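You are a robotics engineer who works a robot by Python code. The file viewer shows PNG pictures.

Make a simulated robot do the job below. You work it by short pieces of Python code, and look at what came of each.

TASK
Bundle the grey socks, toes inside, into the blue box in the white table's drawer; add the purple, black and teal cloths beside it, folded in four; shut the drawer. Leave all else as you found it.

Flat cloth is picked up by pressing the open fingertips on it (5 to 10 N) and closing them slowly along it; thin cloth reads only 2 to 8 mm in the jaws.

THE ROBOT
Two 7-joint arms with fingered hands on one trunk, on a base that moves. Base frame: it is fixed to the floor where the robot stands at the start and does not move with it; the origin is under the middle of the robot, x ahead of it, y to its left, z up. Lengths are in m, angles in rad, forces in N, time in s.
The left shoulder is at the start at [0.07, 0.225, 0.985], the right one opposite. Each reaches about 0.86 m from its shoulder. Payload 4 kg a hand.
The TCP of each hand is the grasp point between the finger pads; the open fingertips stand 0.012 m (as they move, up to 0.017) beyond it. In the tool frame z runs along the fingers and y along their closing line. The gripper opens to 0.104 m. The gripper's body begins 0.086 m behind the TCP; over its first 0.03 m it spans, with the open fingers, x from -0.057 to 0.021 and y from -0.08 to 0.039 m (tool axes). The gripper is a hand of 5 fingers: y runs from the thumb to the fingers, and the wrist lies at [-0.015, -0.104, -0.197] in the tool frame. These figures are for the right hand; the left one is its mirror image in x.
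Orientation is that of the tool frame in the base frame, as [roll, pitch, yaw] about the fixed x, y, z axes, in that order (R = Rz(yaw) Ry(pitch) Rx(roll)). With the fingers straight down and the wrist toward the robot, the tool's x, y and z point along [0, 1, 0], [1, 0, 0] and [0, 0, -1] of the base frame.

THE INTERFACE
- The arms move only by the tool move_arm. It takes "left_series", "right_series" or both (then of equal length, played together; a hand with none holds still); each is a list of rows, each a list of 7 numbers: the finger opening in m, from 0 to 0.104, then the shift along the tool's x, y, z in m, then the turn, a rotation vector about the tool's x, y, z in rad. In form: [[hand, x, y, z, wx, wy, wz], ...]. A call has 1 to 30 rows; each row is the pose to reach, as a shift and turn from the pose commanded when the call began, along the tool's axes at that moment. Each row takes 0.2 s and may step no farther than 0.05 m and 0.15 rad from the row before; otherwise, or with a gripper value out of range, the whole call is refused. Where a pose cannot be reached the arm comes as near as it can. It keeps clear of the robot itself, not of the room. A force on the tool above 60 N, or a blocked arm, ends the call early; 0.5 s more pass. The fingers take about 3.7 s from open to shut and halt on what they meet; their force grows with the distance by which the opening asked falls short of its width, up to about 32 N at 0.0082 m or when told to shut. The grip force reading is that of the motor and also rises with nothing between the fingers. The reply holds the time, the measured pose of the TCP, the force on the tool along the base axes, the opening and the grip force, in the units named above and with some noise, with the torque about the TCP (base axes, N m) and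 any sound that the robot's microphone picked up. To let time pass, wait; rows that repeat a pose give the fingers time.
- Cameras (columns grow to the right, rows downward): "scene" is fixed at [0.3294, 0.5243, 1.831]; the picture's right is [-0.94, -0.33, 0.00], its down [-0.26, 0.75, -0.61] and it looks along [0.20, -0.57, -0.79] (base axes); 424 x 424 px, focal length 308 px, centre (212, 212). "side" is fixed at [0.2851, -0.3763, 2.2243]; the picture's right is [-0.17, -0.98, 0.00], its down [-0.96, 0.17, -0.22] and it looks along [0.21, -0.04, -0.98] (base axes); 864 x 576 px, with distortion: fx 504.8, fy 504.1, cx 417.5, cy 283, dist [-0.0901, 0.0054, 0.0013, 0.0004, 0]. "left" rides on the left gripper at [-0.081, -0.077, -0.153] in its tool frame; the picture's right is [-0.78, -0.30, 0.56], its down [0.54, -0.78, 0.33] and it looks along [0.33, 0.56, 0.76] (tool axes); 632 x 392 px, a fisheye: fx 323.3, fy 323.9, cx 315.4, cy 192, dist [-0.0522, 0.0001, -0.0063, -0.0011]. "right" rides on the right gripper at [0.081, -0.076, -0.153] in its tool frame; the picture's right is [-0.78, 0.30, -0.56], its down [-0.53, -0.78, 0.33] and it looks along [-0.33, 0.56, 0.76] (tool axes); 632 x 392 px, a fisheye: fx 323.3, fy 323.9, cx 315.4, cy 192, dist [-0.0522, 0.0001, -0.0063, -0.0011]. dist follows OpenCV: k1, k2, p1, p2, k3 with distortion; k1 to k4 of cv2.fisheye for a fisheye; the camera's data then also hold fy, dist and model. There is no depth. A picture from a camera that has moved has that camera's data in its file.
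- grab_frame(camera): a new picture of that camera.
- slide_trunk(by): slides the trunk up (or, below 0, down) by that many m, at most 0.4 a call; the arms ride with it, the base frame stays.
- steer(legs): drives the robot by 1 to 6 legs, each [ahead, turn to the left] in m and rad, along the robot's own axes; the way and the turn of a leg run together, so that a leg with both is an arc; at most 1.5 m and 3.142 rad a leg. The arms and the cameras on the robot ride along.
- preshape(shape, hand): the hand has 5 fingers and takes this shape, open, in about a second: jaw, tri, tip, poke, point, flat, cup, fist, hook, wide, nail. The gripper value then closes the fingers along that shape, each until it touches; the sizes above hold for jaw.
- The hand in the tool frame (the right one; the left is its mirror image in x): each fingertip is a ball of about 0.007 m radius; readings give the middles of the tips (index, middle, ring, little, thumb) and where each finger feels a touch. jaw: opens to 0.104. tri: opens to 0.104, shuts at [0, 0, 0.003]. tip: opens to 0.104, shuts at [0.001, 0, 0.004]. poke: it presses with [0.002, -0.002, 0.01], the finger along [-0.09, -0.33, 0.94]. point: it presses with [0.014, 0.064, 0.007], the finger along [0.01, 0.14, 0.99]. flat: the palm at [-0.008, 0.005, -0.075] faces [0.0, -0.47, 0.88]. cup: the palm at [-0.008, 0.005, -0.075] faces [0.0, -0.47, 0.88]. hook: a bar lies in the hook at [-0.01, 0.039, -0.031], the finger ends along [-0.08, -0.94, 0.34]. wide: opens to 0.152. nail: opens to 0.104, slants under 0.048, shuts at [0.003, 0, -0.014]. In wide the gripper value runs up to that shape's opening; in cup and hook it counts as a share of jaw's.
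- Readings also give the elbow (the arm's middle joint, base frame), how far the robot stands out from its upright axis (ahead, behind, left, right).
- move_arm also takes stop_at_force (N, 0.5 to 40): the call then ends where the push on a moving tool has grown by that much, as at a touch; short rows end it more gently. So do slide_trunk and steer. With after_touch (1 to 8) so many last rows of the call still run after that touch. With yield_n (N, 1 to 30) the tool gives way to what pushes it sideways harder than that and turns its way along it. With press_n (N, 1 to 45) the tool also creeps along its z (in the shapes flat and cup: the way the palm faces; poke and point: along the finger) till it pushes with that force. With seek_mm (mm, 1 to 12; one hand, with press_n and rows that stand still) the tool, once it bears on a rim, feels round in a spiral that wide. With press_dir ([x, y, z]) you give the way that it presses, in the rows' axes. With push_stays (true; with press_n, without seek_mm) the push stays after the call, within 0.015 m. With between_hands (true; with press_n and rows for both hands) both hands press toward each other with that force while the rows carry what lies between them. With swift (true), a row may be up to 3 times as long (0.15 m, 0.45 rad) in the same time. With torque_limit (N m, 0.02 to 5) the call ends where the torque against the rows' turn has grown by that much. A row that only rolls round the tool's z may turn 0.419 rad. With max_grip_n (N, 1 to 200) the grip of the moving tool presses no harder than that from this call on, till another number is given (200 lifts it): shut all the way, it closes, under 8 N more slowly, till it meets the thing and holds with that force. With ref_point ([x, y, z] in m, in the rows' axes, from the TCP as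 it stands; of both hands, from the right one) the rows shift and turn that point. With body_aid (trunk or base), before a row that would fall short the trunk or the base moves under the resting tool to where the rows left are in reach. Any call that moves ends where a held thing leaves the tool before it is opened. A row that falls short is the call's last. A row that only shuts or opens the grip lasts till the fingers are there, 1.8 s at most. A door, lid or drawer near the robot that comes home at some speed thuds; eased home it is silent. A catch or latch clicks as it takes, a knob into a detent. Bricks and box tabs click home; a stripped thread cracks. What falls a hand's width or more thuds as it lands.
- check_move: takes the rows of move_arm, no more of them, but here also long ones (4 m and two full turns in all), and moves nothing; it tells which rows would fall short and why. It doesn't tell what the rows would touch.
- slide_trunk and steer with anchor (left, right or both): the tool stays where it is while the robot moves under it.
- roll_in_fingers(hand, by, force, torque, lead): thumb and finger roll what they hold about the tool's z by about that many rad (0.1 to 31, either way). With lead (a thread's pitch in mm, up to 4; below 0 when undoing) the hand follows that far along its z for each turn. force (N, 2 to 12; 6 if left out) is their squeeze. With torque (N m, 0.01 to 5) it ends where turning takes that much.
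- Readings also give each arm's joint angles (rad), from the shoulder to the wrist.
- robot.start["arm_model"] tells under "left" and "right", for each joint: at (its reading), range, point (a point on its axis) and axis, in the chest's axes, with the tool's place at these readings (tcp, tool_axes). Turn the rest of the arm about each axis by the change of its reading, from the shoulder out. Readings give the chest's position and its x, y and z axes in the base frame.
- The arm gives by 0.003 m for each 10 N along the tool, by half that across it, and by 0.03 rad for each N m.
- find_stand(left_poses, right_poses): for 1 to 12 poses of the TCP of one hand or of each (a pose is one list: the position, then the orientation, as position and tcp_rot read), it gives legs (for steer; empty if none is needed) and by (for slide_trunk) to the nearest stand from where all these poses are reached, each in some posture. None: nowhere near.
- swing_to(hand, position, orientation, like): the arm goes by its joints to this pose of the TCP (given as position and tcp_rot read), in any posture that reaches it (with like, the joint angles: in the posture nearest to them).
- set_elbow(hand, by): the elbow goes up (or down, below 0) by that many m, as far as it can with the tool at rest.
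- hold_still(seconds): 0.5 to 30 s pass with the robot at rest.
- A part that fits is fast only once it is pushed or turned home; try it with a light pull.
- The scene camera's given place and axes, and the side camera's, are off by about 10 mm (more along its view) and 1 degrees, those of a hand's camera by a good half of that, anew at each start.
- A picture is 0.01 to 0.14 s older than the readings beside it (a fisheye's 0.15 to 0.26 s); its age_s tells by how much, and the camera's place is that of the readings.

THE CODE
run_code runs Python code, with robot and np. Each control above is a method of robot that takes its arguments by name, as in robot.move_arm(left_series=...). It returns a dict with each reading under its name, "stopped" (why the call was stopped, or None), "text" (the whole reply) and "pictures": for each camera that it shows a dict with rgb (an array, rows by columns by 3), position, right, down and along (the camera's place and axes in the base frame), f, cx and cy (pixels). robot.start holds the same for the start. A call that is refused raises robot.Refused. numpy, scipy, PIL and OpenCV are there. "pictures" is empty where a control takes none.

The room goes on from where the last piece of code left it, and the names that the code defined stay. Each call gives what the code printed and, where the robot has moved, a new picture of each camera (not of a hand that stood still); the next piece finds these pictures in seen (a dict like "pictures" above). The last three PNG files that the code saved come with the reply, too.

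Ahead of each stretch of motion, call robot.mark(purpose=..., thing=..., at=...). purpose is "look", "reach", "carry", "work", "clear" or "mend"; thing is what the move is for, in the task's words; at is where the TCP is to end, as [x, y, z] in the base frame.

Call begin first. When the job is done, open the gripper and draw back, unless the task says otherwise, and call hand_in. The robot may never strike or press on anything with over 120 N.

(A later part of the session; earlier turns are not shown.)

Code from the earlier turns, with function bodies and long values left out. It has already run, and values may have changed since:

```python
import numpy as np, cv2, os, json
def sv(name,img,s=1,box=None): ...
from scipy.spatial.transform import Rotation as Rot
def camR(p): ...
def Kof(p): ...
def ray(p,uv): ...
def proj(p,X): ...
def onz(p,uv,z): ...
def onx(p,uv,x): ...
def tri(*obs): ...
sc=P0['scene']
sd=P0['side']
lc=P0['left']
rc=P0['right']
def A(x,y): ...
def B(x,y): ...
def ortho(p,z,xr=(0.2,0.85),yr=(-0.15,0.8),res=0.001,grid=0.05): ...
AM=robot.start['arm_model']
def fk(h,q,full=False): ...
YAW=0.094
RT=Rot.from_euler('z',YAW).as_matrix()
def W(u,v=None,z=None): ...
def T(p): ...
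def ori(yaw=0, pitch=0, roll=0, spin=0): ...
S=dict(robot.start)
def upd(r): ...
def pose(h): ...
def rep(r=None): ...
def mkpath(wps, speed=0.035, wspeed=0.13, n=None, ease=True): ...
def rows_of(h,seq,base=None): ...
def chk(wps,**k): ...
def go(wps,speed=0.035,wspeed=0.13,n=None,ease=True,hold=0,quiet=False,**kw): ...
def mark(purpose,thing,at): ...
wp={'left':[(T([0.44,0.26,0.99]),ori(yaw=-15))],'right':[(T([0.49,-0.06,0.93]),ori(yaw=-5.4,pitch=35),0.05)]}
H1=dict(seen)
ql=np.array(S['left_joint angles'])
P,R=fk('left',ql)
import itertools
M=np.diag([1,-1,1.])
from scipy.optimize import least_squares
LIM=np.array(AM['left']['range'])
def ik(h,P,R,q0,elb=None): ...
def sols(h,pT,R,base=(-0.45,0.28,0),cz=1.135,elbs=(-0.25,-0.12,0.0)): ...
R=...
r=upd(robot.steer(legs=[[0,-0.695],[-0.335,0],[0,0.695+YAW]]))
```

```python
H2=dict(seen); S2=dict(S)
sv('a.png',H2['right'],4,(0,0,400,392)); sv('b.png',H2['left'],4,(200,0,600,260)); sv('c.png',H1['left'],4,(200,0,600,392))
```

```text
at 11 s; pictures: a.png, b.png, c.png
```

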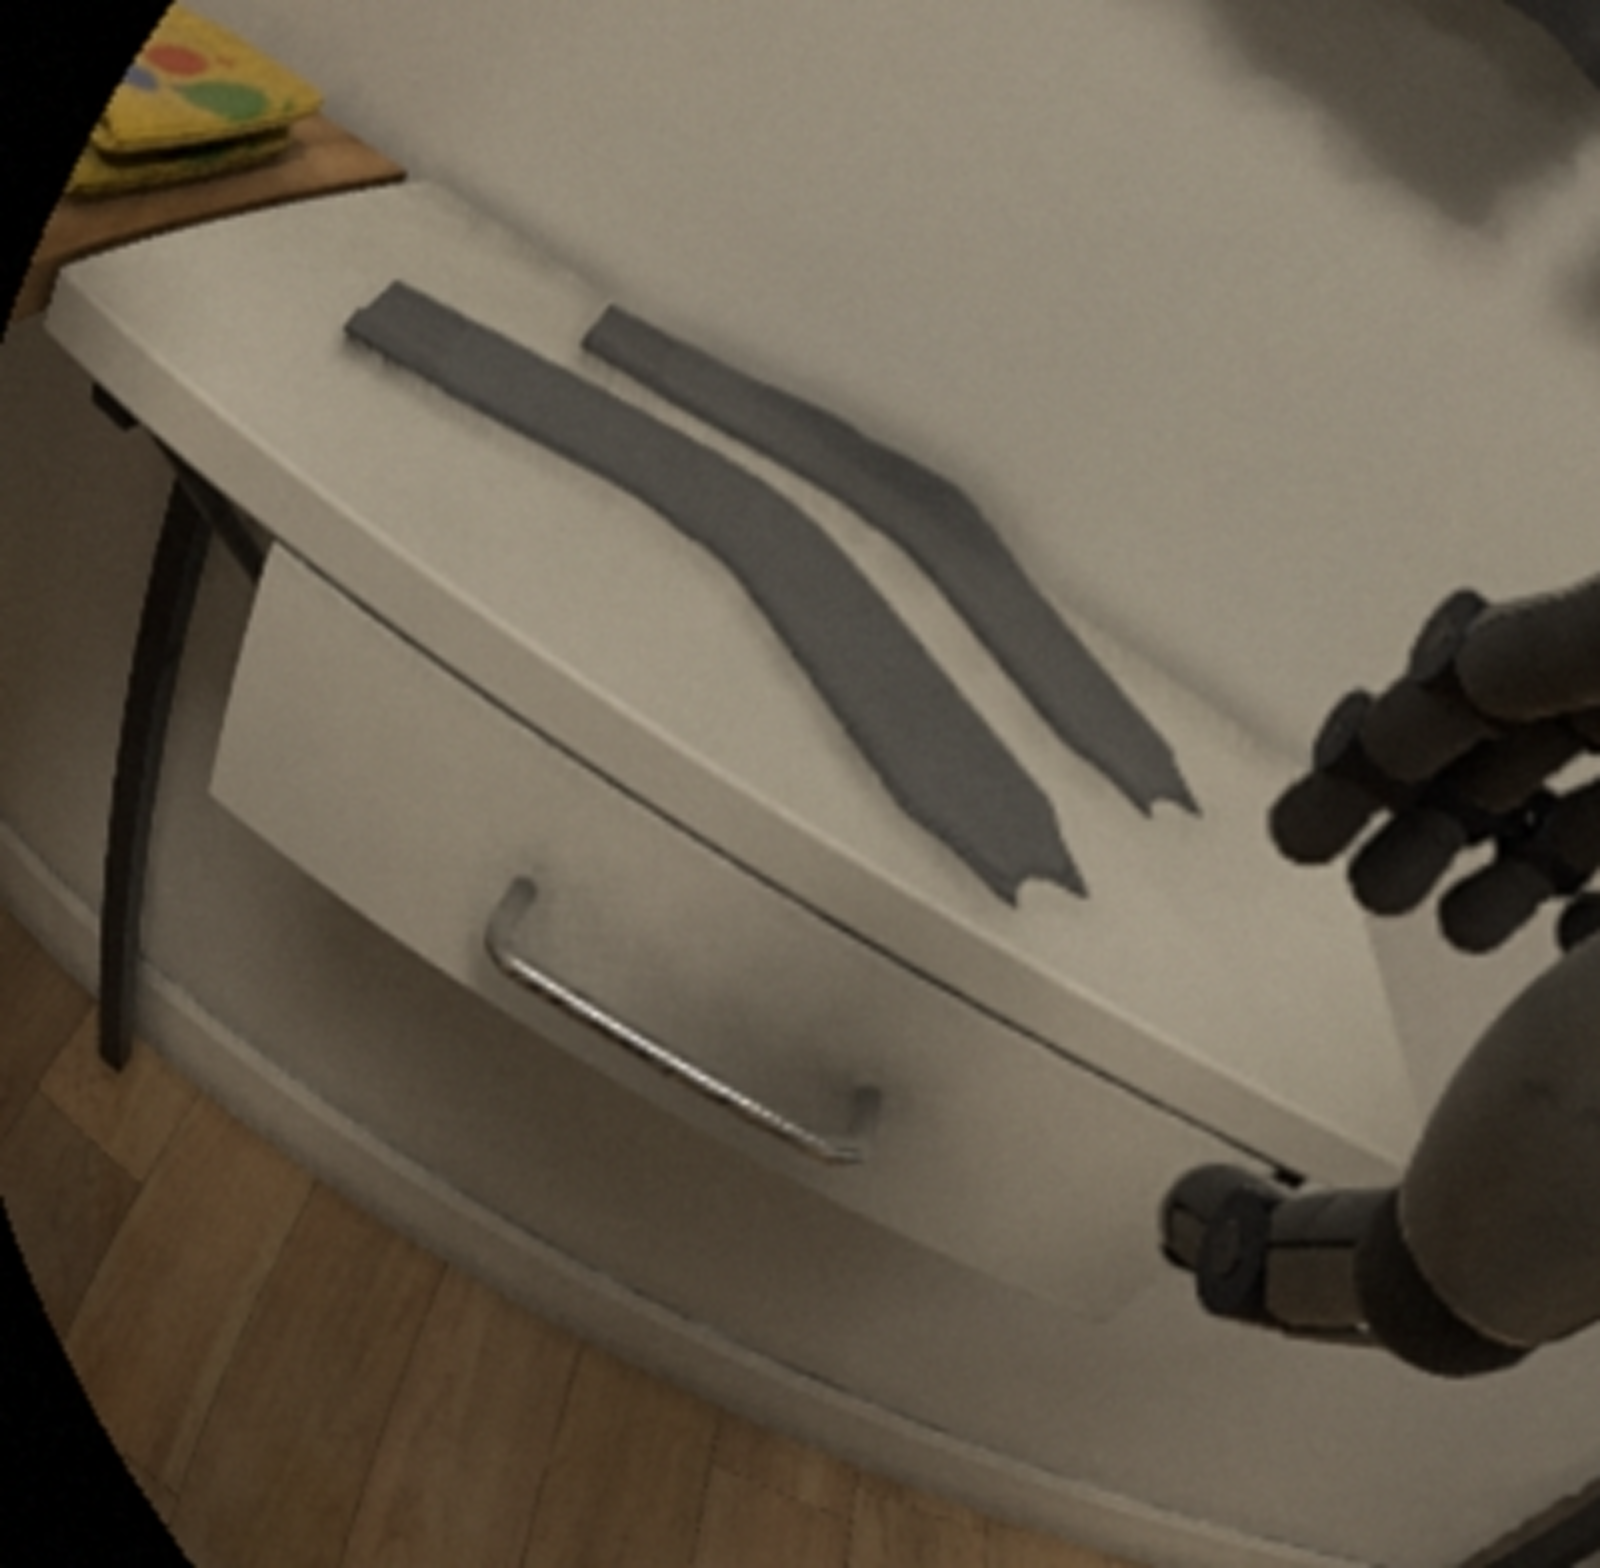

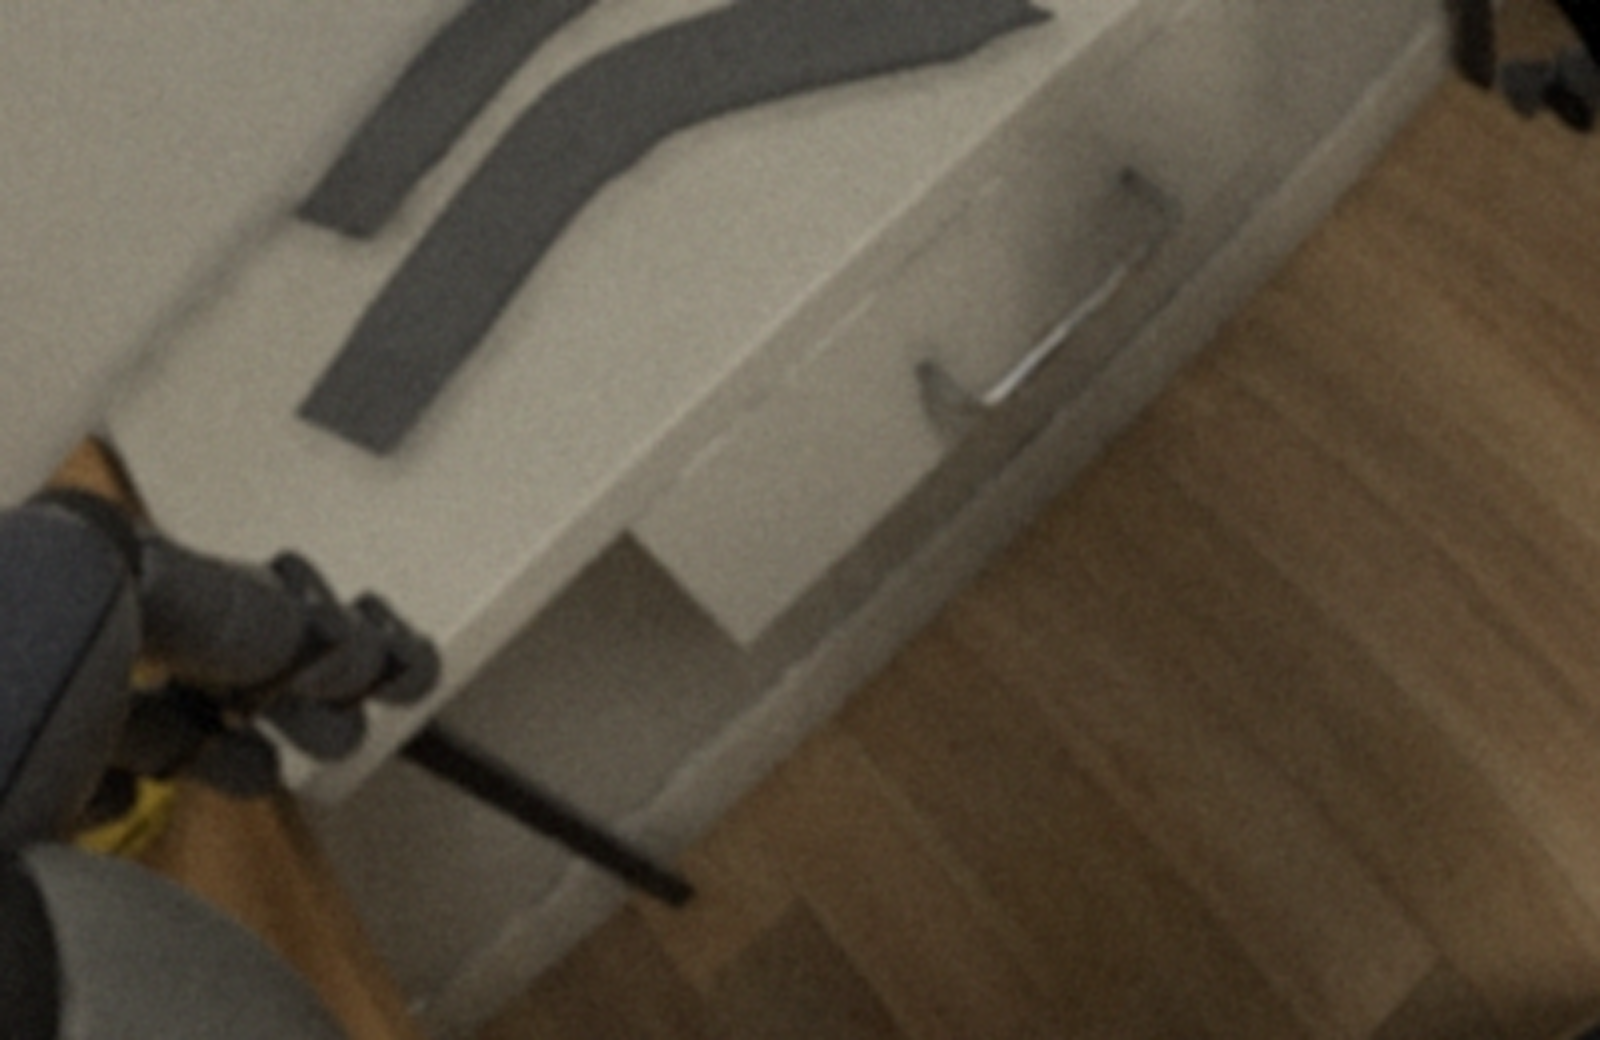

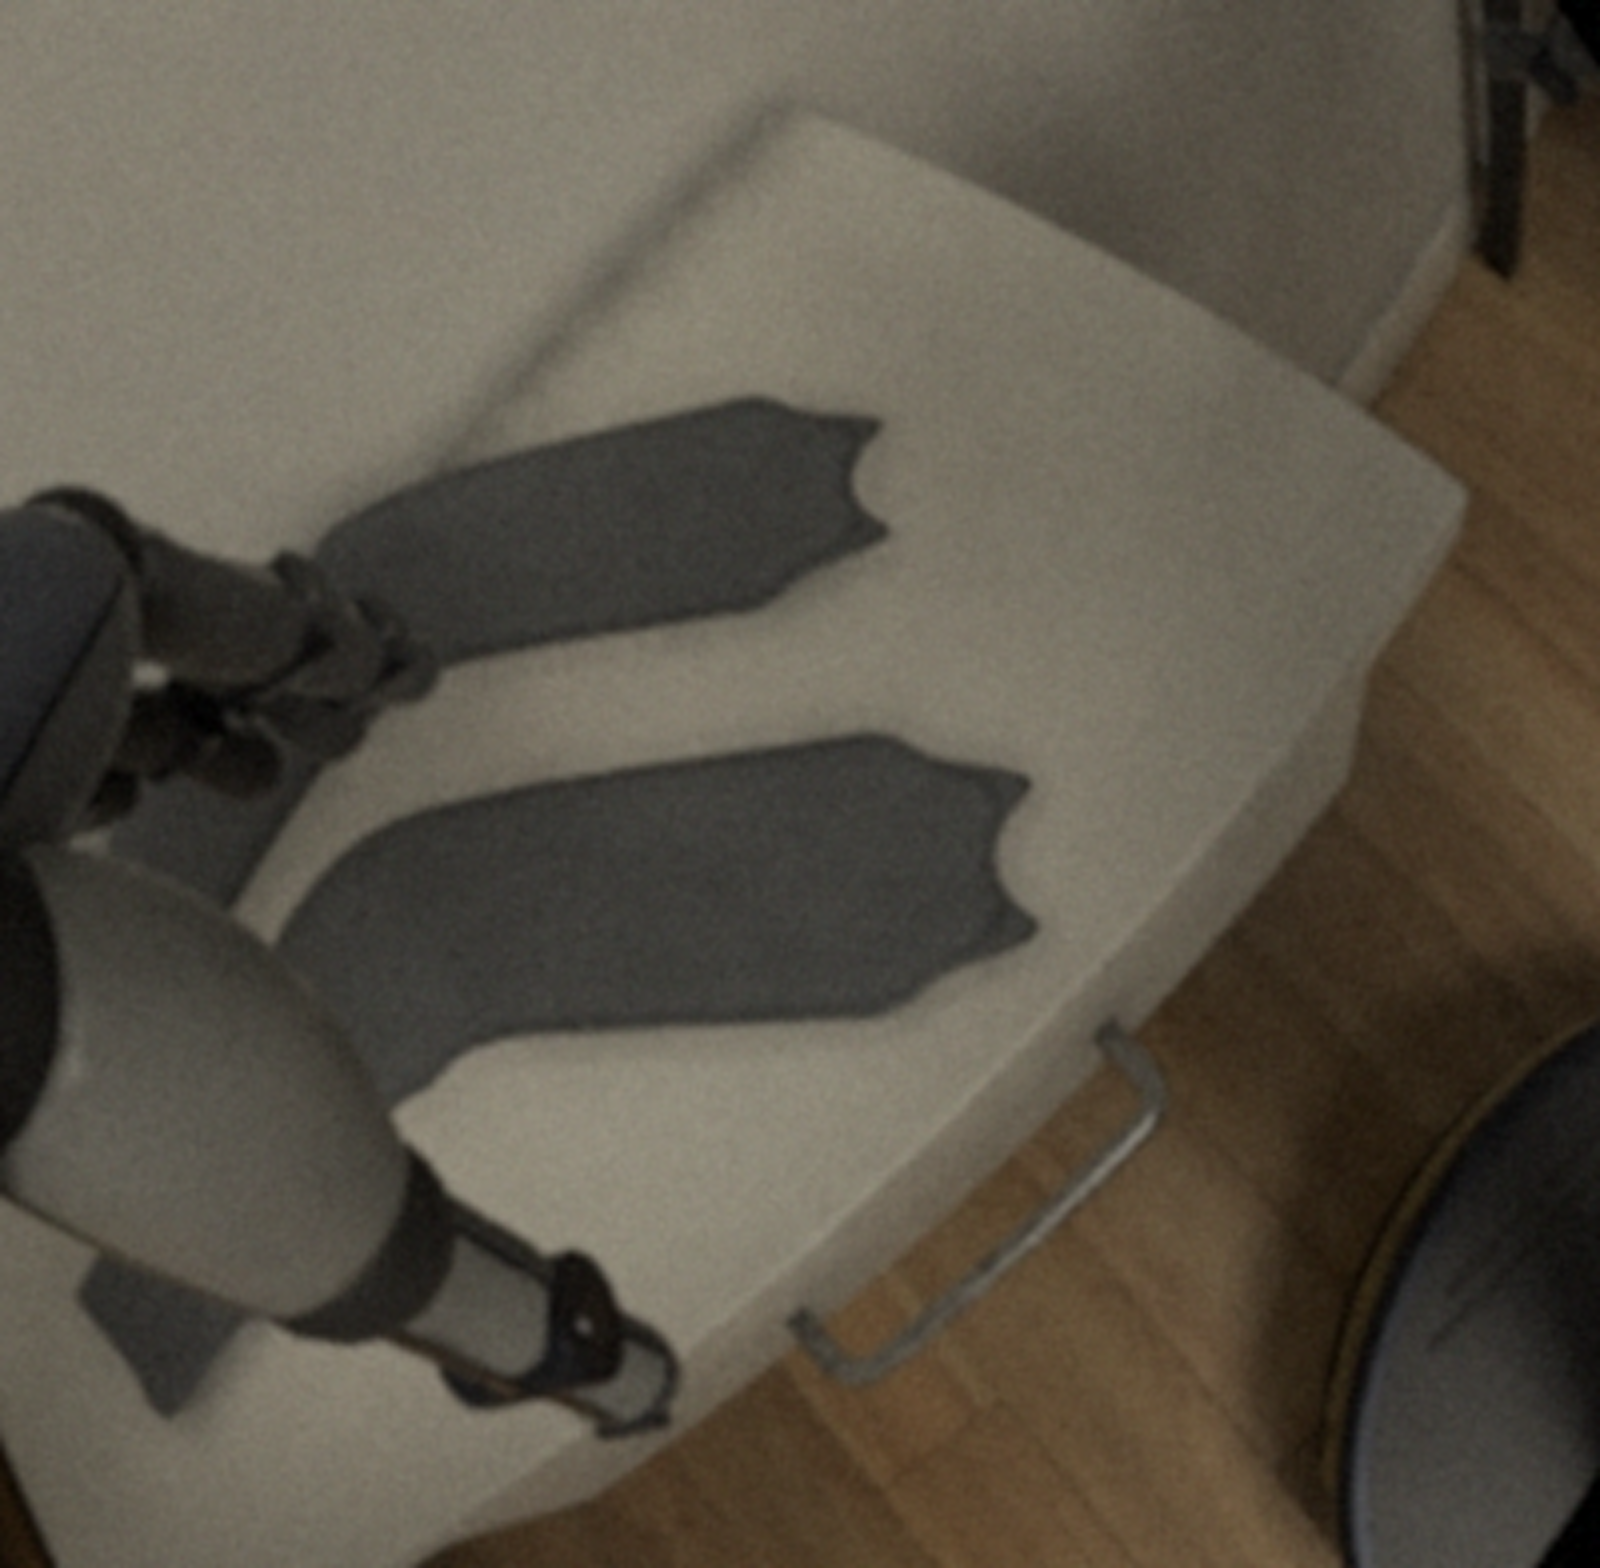

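```python
sv('a.png',H2['side'],6,(40,240,300,490)); sv('b.png',H2['scene'],6,(70,230,320,424)); sv('c.png',H1['right'],4,(0,0,400,392))
```

```text
at 11 s; pictures: a.png, b.png, c.png
```

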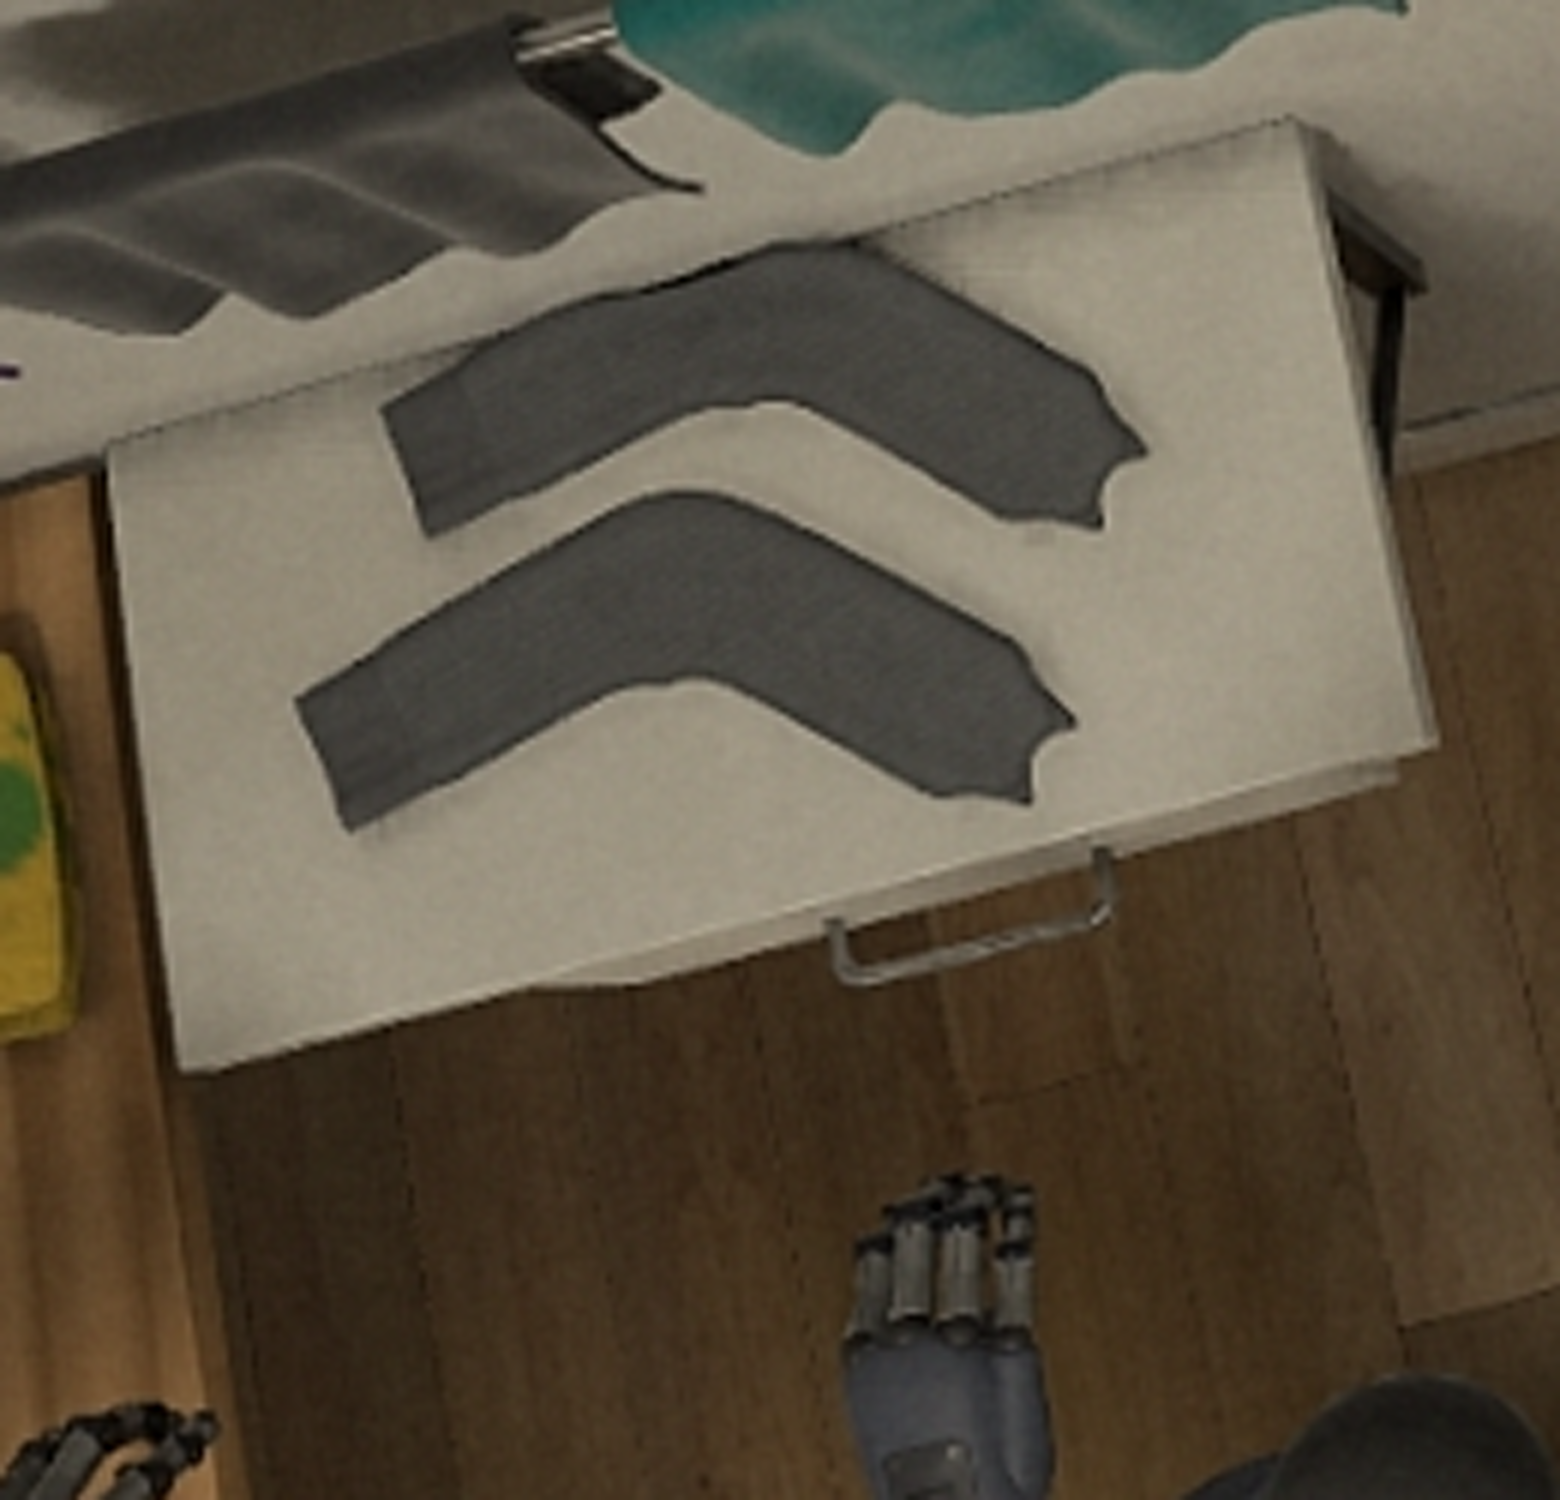

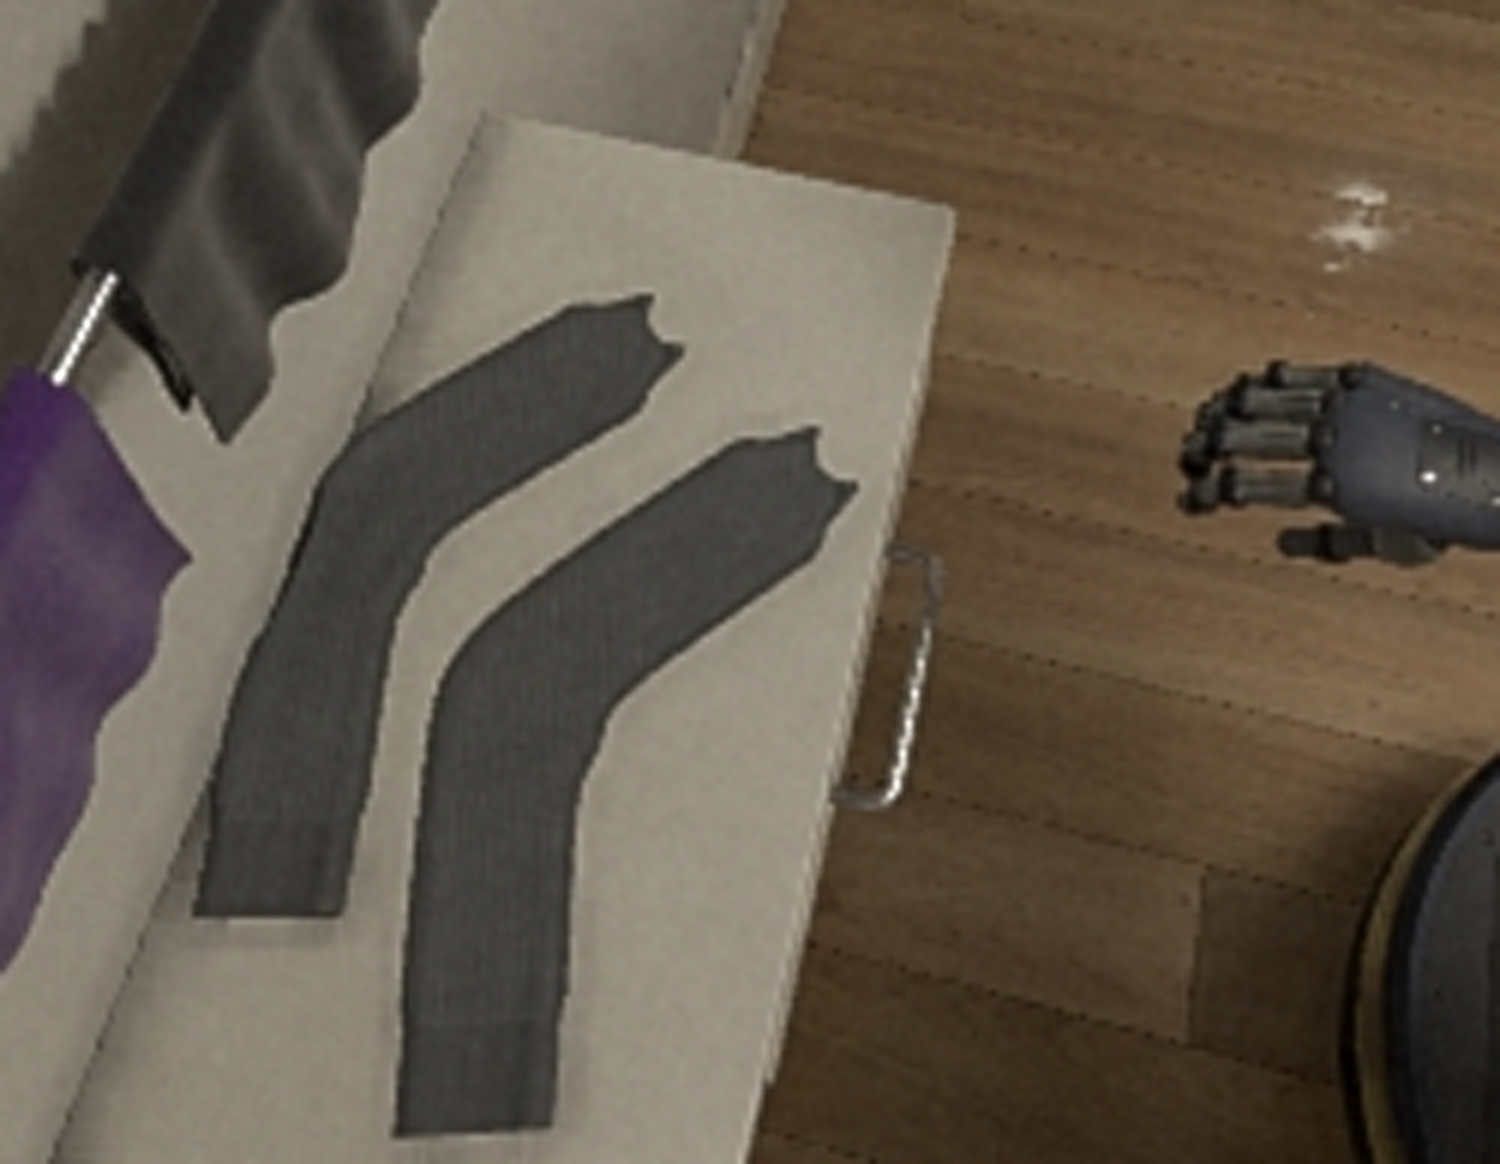

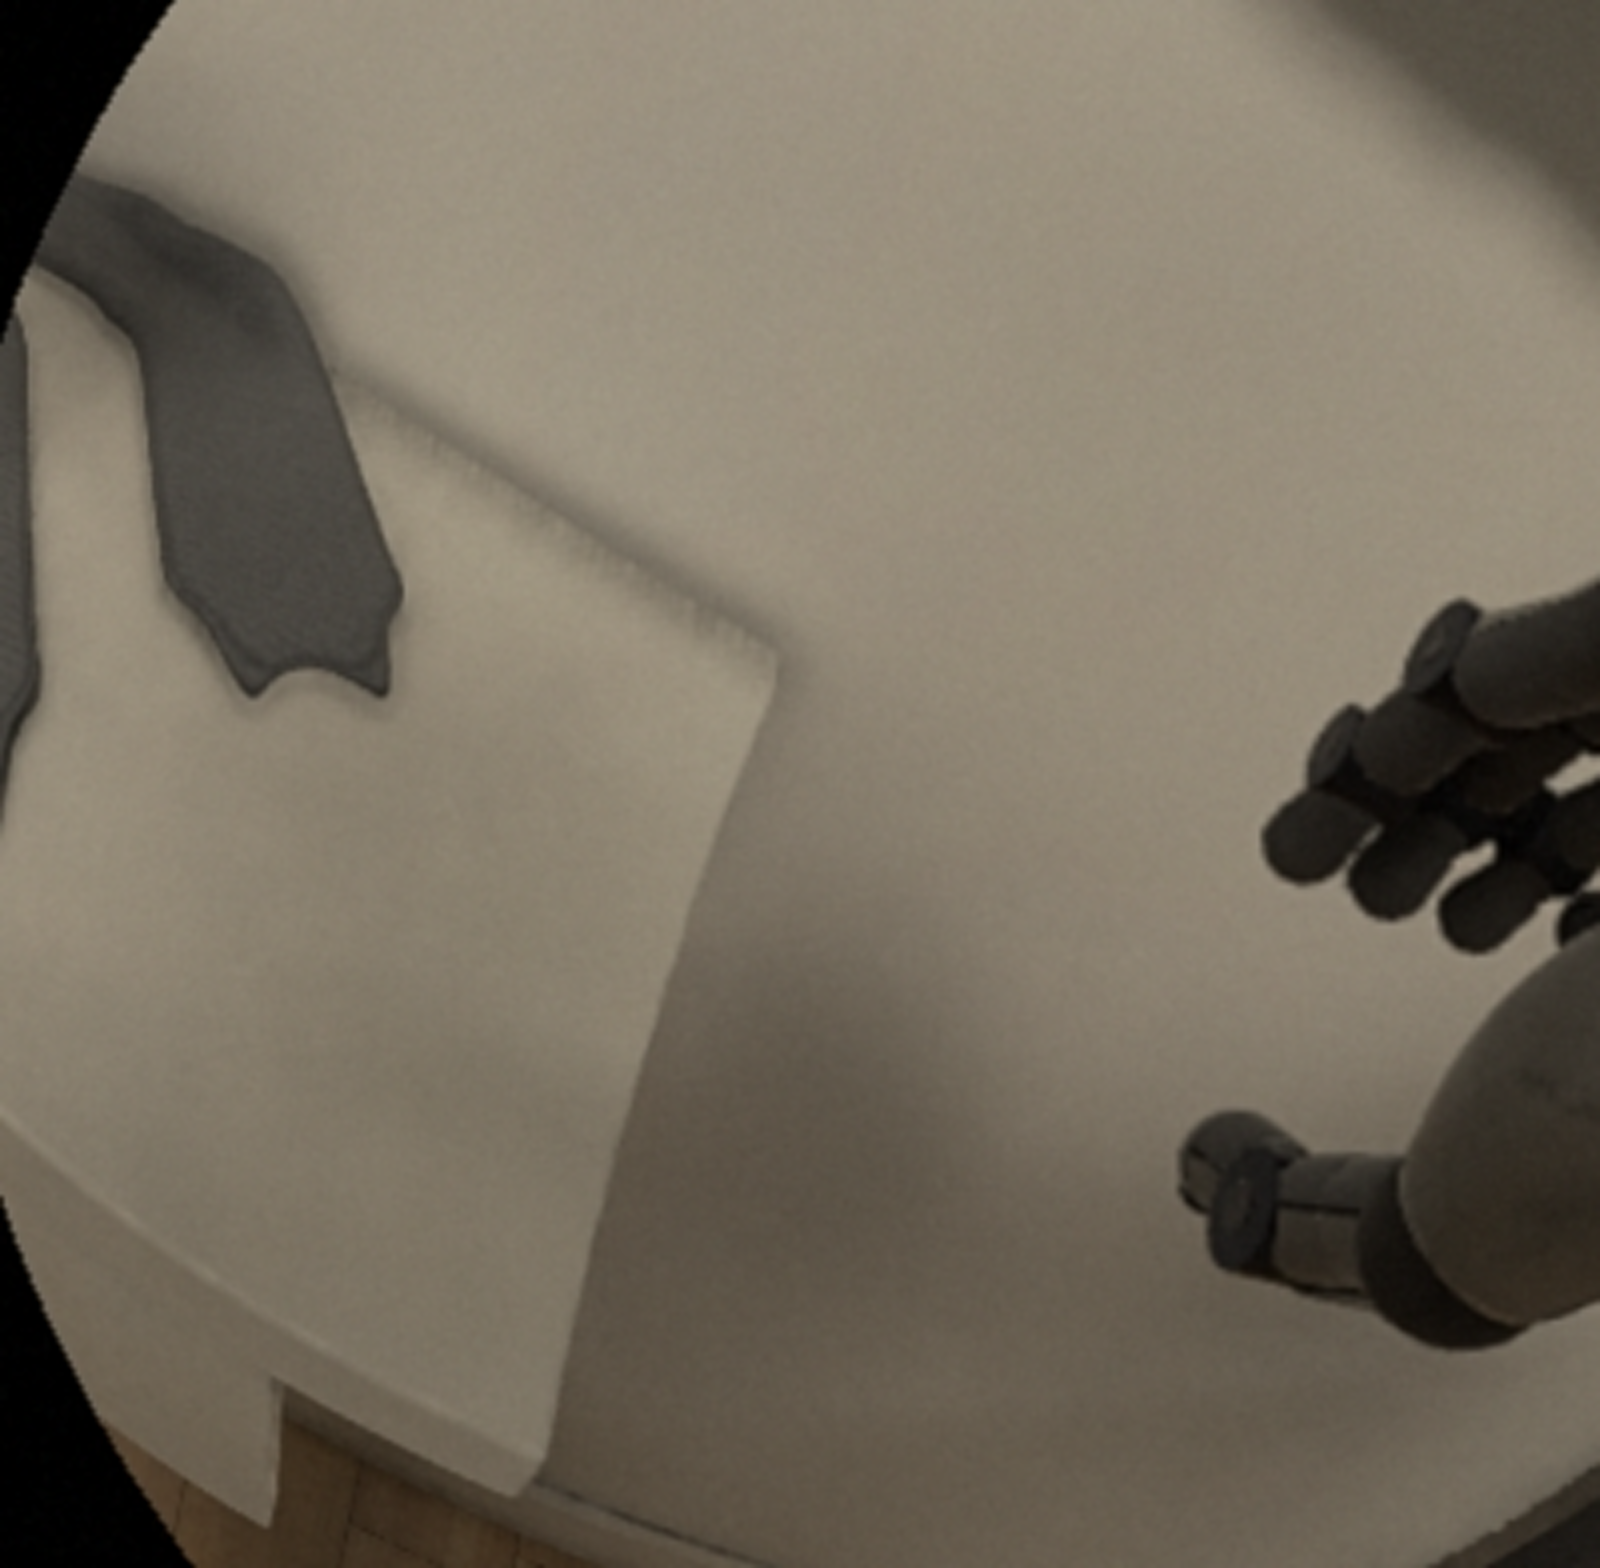

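```python
def Z(s,x0=0,y0=0): return lambda x,y:((x+.5)/s-.5+x0,(y+.5)/s-.5+y0)
r2=Z(4);l2=Z(4,200,0);l1=Z(4,200,0);r1=Z(4);sd2=Z(6,40,240);sc2=Z(6,70,230);z2=Z(2)
PIC={'sc':('scene',sc,0),'sd':('side',sd,0),'l0':('left',lc,0),'r0':('right',rc,0),'l1':('left',H1['left'],0),'r1':('right',H1['right'],0),'l2':('left',H2['left'],1),'r2':('right',H2['right'],1)}
OBS={
'Ncb':{'r2':r2(396,281),'l2':l2(297,413),'l1':l1(78,1296),'sd':sd2(295,700),'sc':sc2(394,1136),'l0':z2(531,260)},
'Ncf':{'r2':r2(344,328),'l2':l2(385,457),'l1':l1(168,1420),'sd':sd2(351,833),'sc':sc2(551,1128)},
'Fcb':{'r2':r2(610,304),'l2':l2(296,214),'sd':sd2(380,411),'sc':sc2(194,916),'l0':z2(546,96)},
'Fcf':{'r2':r2(582,344),'l2':l2(366,240),'sd':sd2(429,540),'sc':sc2(341,916),'l0':z2(595,123)},
'Nt1':{'r2':r2(1016,907),'l2':l2(1055,14),'l1':l1(1039,934),'sd':sd2(1031,804),'sc':sc2(859,485),'l0':z2(1137,22)},
'Nt2':{'r2':r2(1087,897),'l1':l1(1033,779),'sd':sd2(1077,724),'sc':sc2(819,427),'r0':z2(26,461)},
'Ft1':{'r2':r2(1150,817),'l1':l1(890,533),'sd':sd2(1102,528),'sc':sc2(685,347),'r0':z2(206,275),'r1':r1(255,698)},
'Ft2':{'r2':r2(1201,816),'l1':l1(884,421),'sd':sd2(1148,453),'sc':sc2(653,295),'r0':z2(313,249),'r1':r1(386,697)},
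'BR':{'sd':sd2(1290,120),'sc':sc2(485,113),'r0':z2(626,152),'r1':r1(779,652),'l1':l1(798,105)},
'FR':{'sd':sd2(1420,742),'sc':sc2(952,211),'r1':r1(545,1457),'l1':l1(1465,492)},
'FL':{'sd':sd2(180,1070),'r2':r2(62,268)},
'BL':{'sd':sd2(107,444),'r2':r2(425,181),'l2':l2(103,412)},
'hL':{'r2':r2(524,886),'l2':l2(925,370),'l1':l1(797,1318),'sd':sd2(834,924),'l0':z2(1021,283)},
'hR':{'r2':r2(867,1094),'l2':l2(1129,178),'l1':l1(1108,1031),'sd':sd2(1101,853),'l0':z2(1158,148)},
'hLc':{'r2':r2(497,951),'l1':l1(852,1374),'sd':sd2(850,976),'sc':sc2(886,800),'l0':z2(1061,312)},
'hRc':{'r2':r2(843,1154),'l1':l1(1156,1098),'sd':sd2(1105,916),'sc':sc2(932,562),'l0':z2(1187,181)},
'dBL':{'r2':r2(209,794),'l2':l2(747,651),'sd':sd2(637,985),'l0':z2(853,459)},
'dBR':{'r1':r1(269,1527),'sd':sd2(1398,779),'l1':l1(1346,778),'r2':r2(1100,1322)},
'mount':{'sc':A(433,331),'sd':B(803,114)},
'bkR':{'sc':A(603,440),'sd':(484,210)},
}
def corr(p,x):
    q=dict(p);R=camR(p);q['position']=np.array(p['position'])+R.T@x[:3]
    R2=Rot.from_rotvec(x[3:6]).as_matrix()@R;q['right'],q['down'],q['along']=R2
    return q
def odo(p,o):
    q=dict(p);Rz=Rot.from_euler('z',o[2]).as_matrix();c=np.array([-0.25,0.21,0])
    q['position']=Rz@(p['position']-c)+c+np.array([o[0],o[1],0])
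    for k in ('right','down','along'):q[k]=Rz@p[k]
    return q
def tipsW(Sx,h):
    return np.array(Sx[h+'_fingertips'])@Rot.from_euler('xyz',Sx[h+'_tcp_rot']).as_matrix().T+np.array(Sx[h+'_position'])
tr=tipsW(S2,'right');tl=tipsW(S2,'left');tr0=tipsW(robot.start,'right')
FT=[('r2',tr[0],r2(1309,825)),('r2',tr[1],r2(1387,876)),('r2',tr[2],r2(1476,916)),('l2',tl[0],l2(405,668)),('l2',tl[1],l2(331,726)),('l2',tl[2],l2(245,764)),('r0',tr0[0],z2(679,346)),('r0',tr0[1],z2(714,374)),('r0',tr0[2],z2(755,394))]
names=list(OBS);CN=['scene','side','left','right']
X0=np.array([tri(*[(PIC[k][1],uv) for k,uv in OBS[n].items()])[0] for n in names])
def res(x,show=False):
    cp={k:corr(p,x[6*CN.index(c):6*CN.index(c)+6]) for k,(c,p,o) in PIC.items()}
    e=[]
    for k,X,uv in FT: e+=list((proj(cp[k],X)[0]-uv)/1.0)
    if show: print(np.round(e,1))
    for k,(c,p,o) in PIC.items():
        if o: cp[k]=odo(cp[k],x[24:27])
    X=x[27:].reshape(-1,3)
    for n,Xi in zip(names,X):
        ee=[]
        for k,uv in OBS[n].items(): ee+=list((proj(cp[k],Xi)[0]-uv)/0.6)
        e+=ee
        if show: print(n,T(Xi),np.round(np.abs(ee).max()*0.6,1))
    e+=list(x[:24]/np.r_[[0.01,0.01,0.015]+[0.012]*3,[0.01,0.01,0.015]+[0.012]*3,[0.005]*3+[0.008]*3,[0.005]*3+[0.008]*3])+list(x[24:27]/[0.004,0.004,0.004])
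    return np.array(e)
s=least_squares(res,np.r_[np.zeros(27),X0.ravel()],loss='soft_l1',x_scale=0.01)
res(s.x,True);print(s.x[:24].reshape(4,6),s.x[24:27])
CAL={c:s.x[6*i:6*i+6] for i,c in enumerate(CN)}
```

```text
[-0.1  0.5  1.2  0.2  0.4 -0.1 -0.7  0.7 -0.9 -0.8 -0.3  0.  -1.2  1.6 -0.6 -0.2  0.1  0.3]
Ncb [0.1575 0.5407 0.8031] 0.7
Ncf [0.0874 0.5206 0.8053] 0.7
Fcb [0.29   0.4776 0.804 ] 0.5
Fcf [0.2194 0.4616 0.8034] 1.0
Nt1 [0.0175 0.1889 0.8028] 0.7
Nt2 [0.0498 0.1602 0.8014] 0.3
Ft1 [0.1391 0.1314 0.801 ] 0.4
Ft2 [0.169  0.1023 0.8016] 0.4
BR [0.3114 0.0034 0.8011] 1.8
FR [0.0006 0.0012 0.7983] 0.5
FL [-0.0014  0.6274  0.7985] 0.1
BL [0.3145 0.6323 0.7933] 0.9
hL [-0.0017  0.3323  0.7165] 1.5
hR [-0.0015  0.1924  0.7156] 1.0
hLc [-0.0304  0.3278  0.7148] 1.4
hRc [-0.0295  0.1951  0.7132] 1.1
dBL [0.0011 0.4692 0.6554] 1.0
dBR [0.0033 0.0545 0.6554] 0.3
mount [ 0.3191 -0.1855  1.2979] 0.1
bkR [ 0.3073 -0.7095  0.7248] 0.9
[[ 0.0022  0.006  -0.0255 -0.0007  0.0028 -0.0046]
 [ 0.0033 -0.0034  0.0045 -0.0044  0.005   0.0031]
 [-0.0028  0.0028  0.0051  0.0063 -0.0061 -0.0035]
 [-0.004  -0.0003  0.0007  0.0001 -0.0017 -0.0019]] [-0.0008  0.0001  0.0009]
at 11 s; pictures: none, as the robot has not moved
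```

```python
def cam(name,src=None):
    return corr((src or seen)[name],CAL[name])
def chest():
    return np.array(S['chest position']),np.array(S['chest axes']).T
def ikT(h,pT,R,q0,elb=None):
    c,Rc=chest()
    return ik(h,Rc.T@(W(pT)-c),Rc.T@R,np.array(q0,float),elb)
def fkT(h,q):
    c,Rc=chest();P,R,pts,_=fk(h,q,True)
    return T(c+Rc@P),Rc@R,T(pts@Rc.T+c)
q0=np.array(S['right_joint angles'])
for tgt,e in (((-0.13,0.262,0.79),-0.22),((-0.16,0.25,0.82),-0.2)):
    q1,ep,er,el=ikT('right',tgt,ori(pitch=55),[0.68,0.24,-1.46,1.21,-1.03,-1.13,2.01],e)
    print(q1,ep,er,el)
    for a in np.linspace(0,1,9):
        p,R,pts=fkT('right',q0+(q1-q0)*a);print(np.round(p,3),np.round(pts[5],2),np.round(T(W(p)+R@[0.081,-0.076,-0.153]),2))
```

```text
[ 0.8164  0.339  -1.7475  1.7001 -0.8382 -1.5347  1.8412] 1.3223299912553578e-07 2.2883407841626243e-06 [ 0.2991 -0.3163 -0.2202]
[-0.184  0.205  0.93 ] [-0.38  0.19  1.03] [-0.33  0.29  1.01]
[-0.246  0.264  0.836] [-0.37  0.21  1.01] [-0.32  0.3   1.01]
[-0.323  0.332  0.801] [-0.36  0.22  0.99] [-0.29  0.3   0.98]
[-0.372  0.4    0.821] [-0.36  0.23  0.97] [-0.27  0.29  0.93]
[-0.368  0.45   0.868] [-0.35  0.24  0.94] [-0.28  0.28  0.87]
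[-0.311  0.467  0.907] [-0.34  0.25  0.91] [-0.32  0.3   0.82]
[-0.228  0.439  0.908] [-0.34  0.25  0.88] [-0.35  0.33  0.81]
[-0.155  0.367  0.865] [-0.35  0.25  0.85] [-0.34  0.35  0.82]
[-0.13   0.262  0.79 ] [-0.35  0.25  0.82] [-0.3   0.34  0.82]
[ 0.8927  0.3884 -1.8344  1.882  -0.7948 -1.6674  1.8039] 1.7010131272713113e-07 2.9214658121517993e-06 [ 0.3102 -0.3323 -0.2002]
[-0.184  0.205  0.93 ] [-0.38  0.19  1.03] [-0.33  0.29  1.01]
[-0.255  0.262  0.835] [-0.38  0.2   1.01] [-0.33  0.3   1.01]
[-0.343  0.326  0.803] [-0.37  0.21  0.99] [-0.3   0.3   0.99]
[-0.401  0.391  0.831] [-0.37  0.22  0.97] [-0.29  0.28  0.94]
[-0.399  0.439  0.887] [-0.37  0.23  0.95] [-0.3   0.28  0.88]
[-0.342  0.454  0.931] [-0.37  0.23  0.93] [-0.34  0.29  0.84]
[-0.257  0.425  0.935] [-0.37  0.23  0.9 ] [-0.37  0.32  0.83]
[-0.184  0.353  0.892] [-0.37  0.24  0.88] [-0.37  0.34  0.84]
[-0.16  0.25  0.82] [-0.38  0.24  0.85] [-0.33  0.33  0.85]
at 11 s; pictures: none, as the robot has not moved
```

```python
def swing(h,pT,R,like):
    r=upd(robot.swing_to(hand=h,position=list(map(float,W(pT))),orientation=list(map(float,Rot.from_matrix(R).as_euler('xyz'))),like=list(map(float,like))));rep(r);return r
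mark('reach','drawer handle',(-0.028,0.268,0.713))
r=swing('right',(-0.12,0.266,0.78),ori(pitch=57),[0.80,0.33,-1.72,1.65,-0.85,-1.5,1.85])
```

```text
left T [-0.2294  0.5265  0.9909] z [-0. -0. -1.] y [ 0.98 -0.18 -0.  ] w 0.1036 gf 0.0 F [-0.5 -1.9 -0.4] elb [-0.52  0.8   1.24] q [-0.51  1.93  0.6   2.36  1.3  -0.98  1.  ]
right T [-0.1199  0.2654  0.7797] z [ 0.84 -0.   -0.55] y [0.55 0.   0.84] w 0.0496 gf 0.0 F [-1.4  1.2  1.5] elb [-0.38 -0.04  0.91] q [ 0.79  0.31 -1.74  1.62 -0.89 -1.5   1.88]
base T [-0.6721  0.2743] hd -0.019 chest z 1.134 t 15.8
at 16 s; pictures: scene, right, side
```

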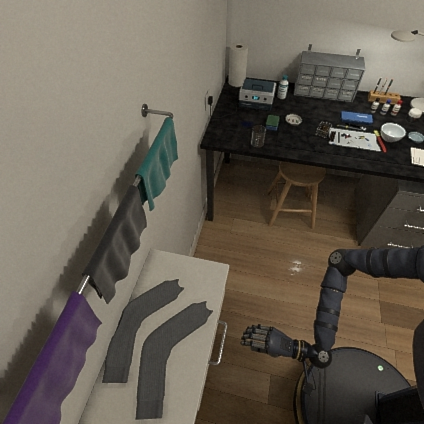

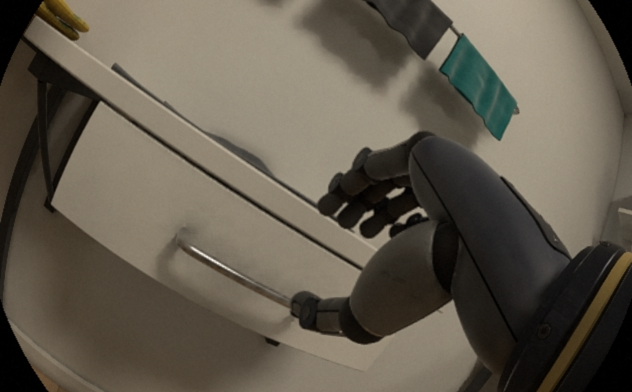

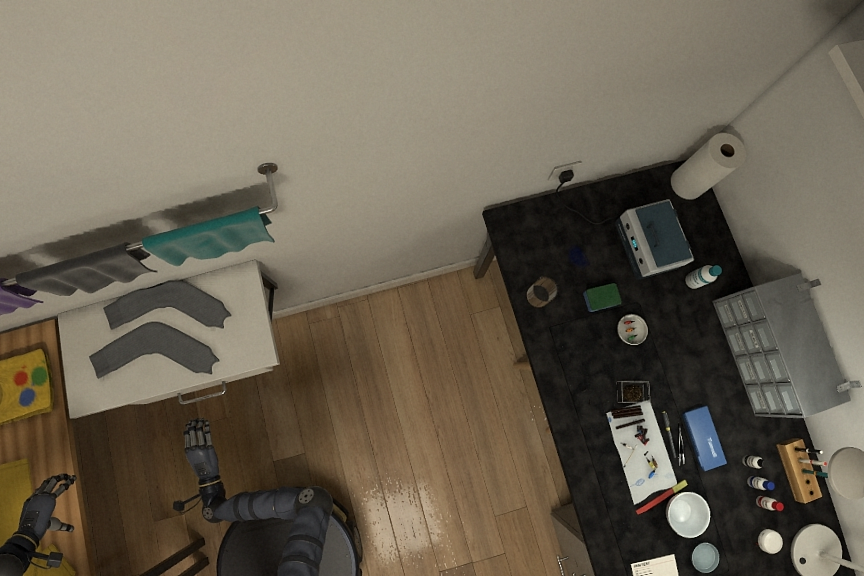

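```python
H3=dict(seen)
def overlay(p,pts,s=3,box=None,col=(255,0,0),lines=False):
    img=p['rgb'];x0=y0=0
    if box is not None: img=img[box[1]:box[3],box[0]:box[2]];x0,y0=box[:2]
    im=cv2.resize(np.ascontiguousarray(img),None,fx=s,fy=s,interpolation=cv2.INTER_CUBIC)
    if len(pts):
        uv=(proj(p,W(np.array(pts)))-[x0,y0]+.5)*s-.5
        for a in uv: cv2.circle(im,(int(round(a[0])),int(round(a[1]))),3,col,-1)
    return im
pts=[(-0.031,v,0.715) for v in np.linspace(0.2,0.325,6)]+[(0,0.469,0.655),(0,0.054,0.655),(0,0.33,0.715),(0,0.62,0.799),(0,0.4,0.799)]
sv('a.png',overlay(cam('right'),pts,3,(0,0,450,392)))
sv('b.png',H3['right'],6,(380,0,560,160))
chk({'right':[((-0.028,0.268,0.713),ori(pitch=62),0.03),((-0.28,0.268,0.713),ori(pitch=55))]})
```

```text
15 rows; every row is in reach
right fingertips at the last pose, as now bent (base frame): [[0.162, 0.249, 0.737], [0.164, 0.232, 0.737], [0.162, 0.216, 0.74], [0.155, 0.2, 0.748], [0.124, 0.24, 0.685]]
at 16 s; pictures: scene, side, a.png, b.png
```

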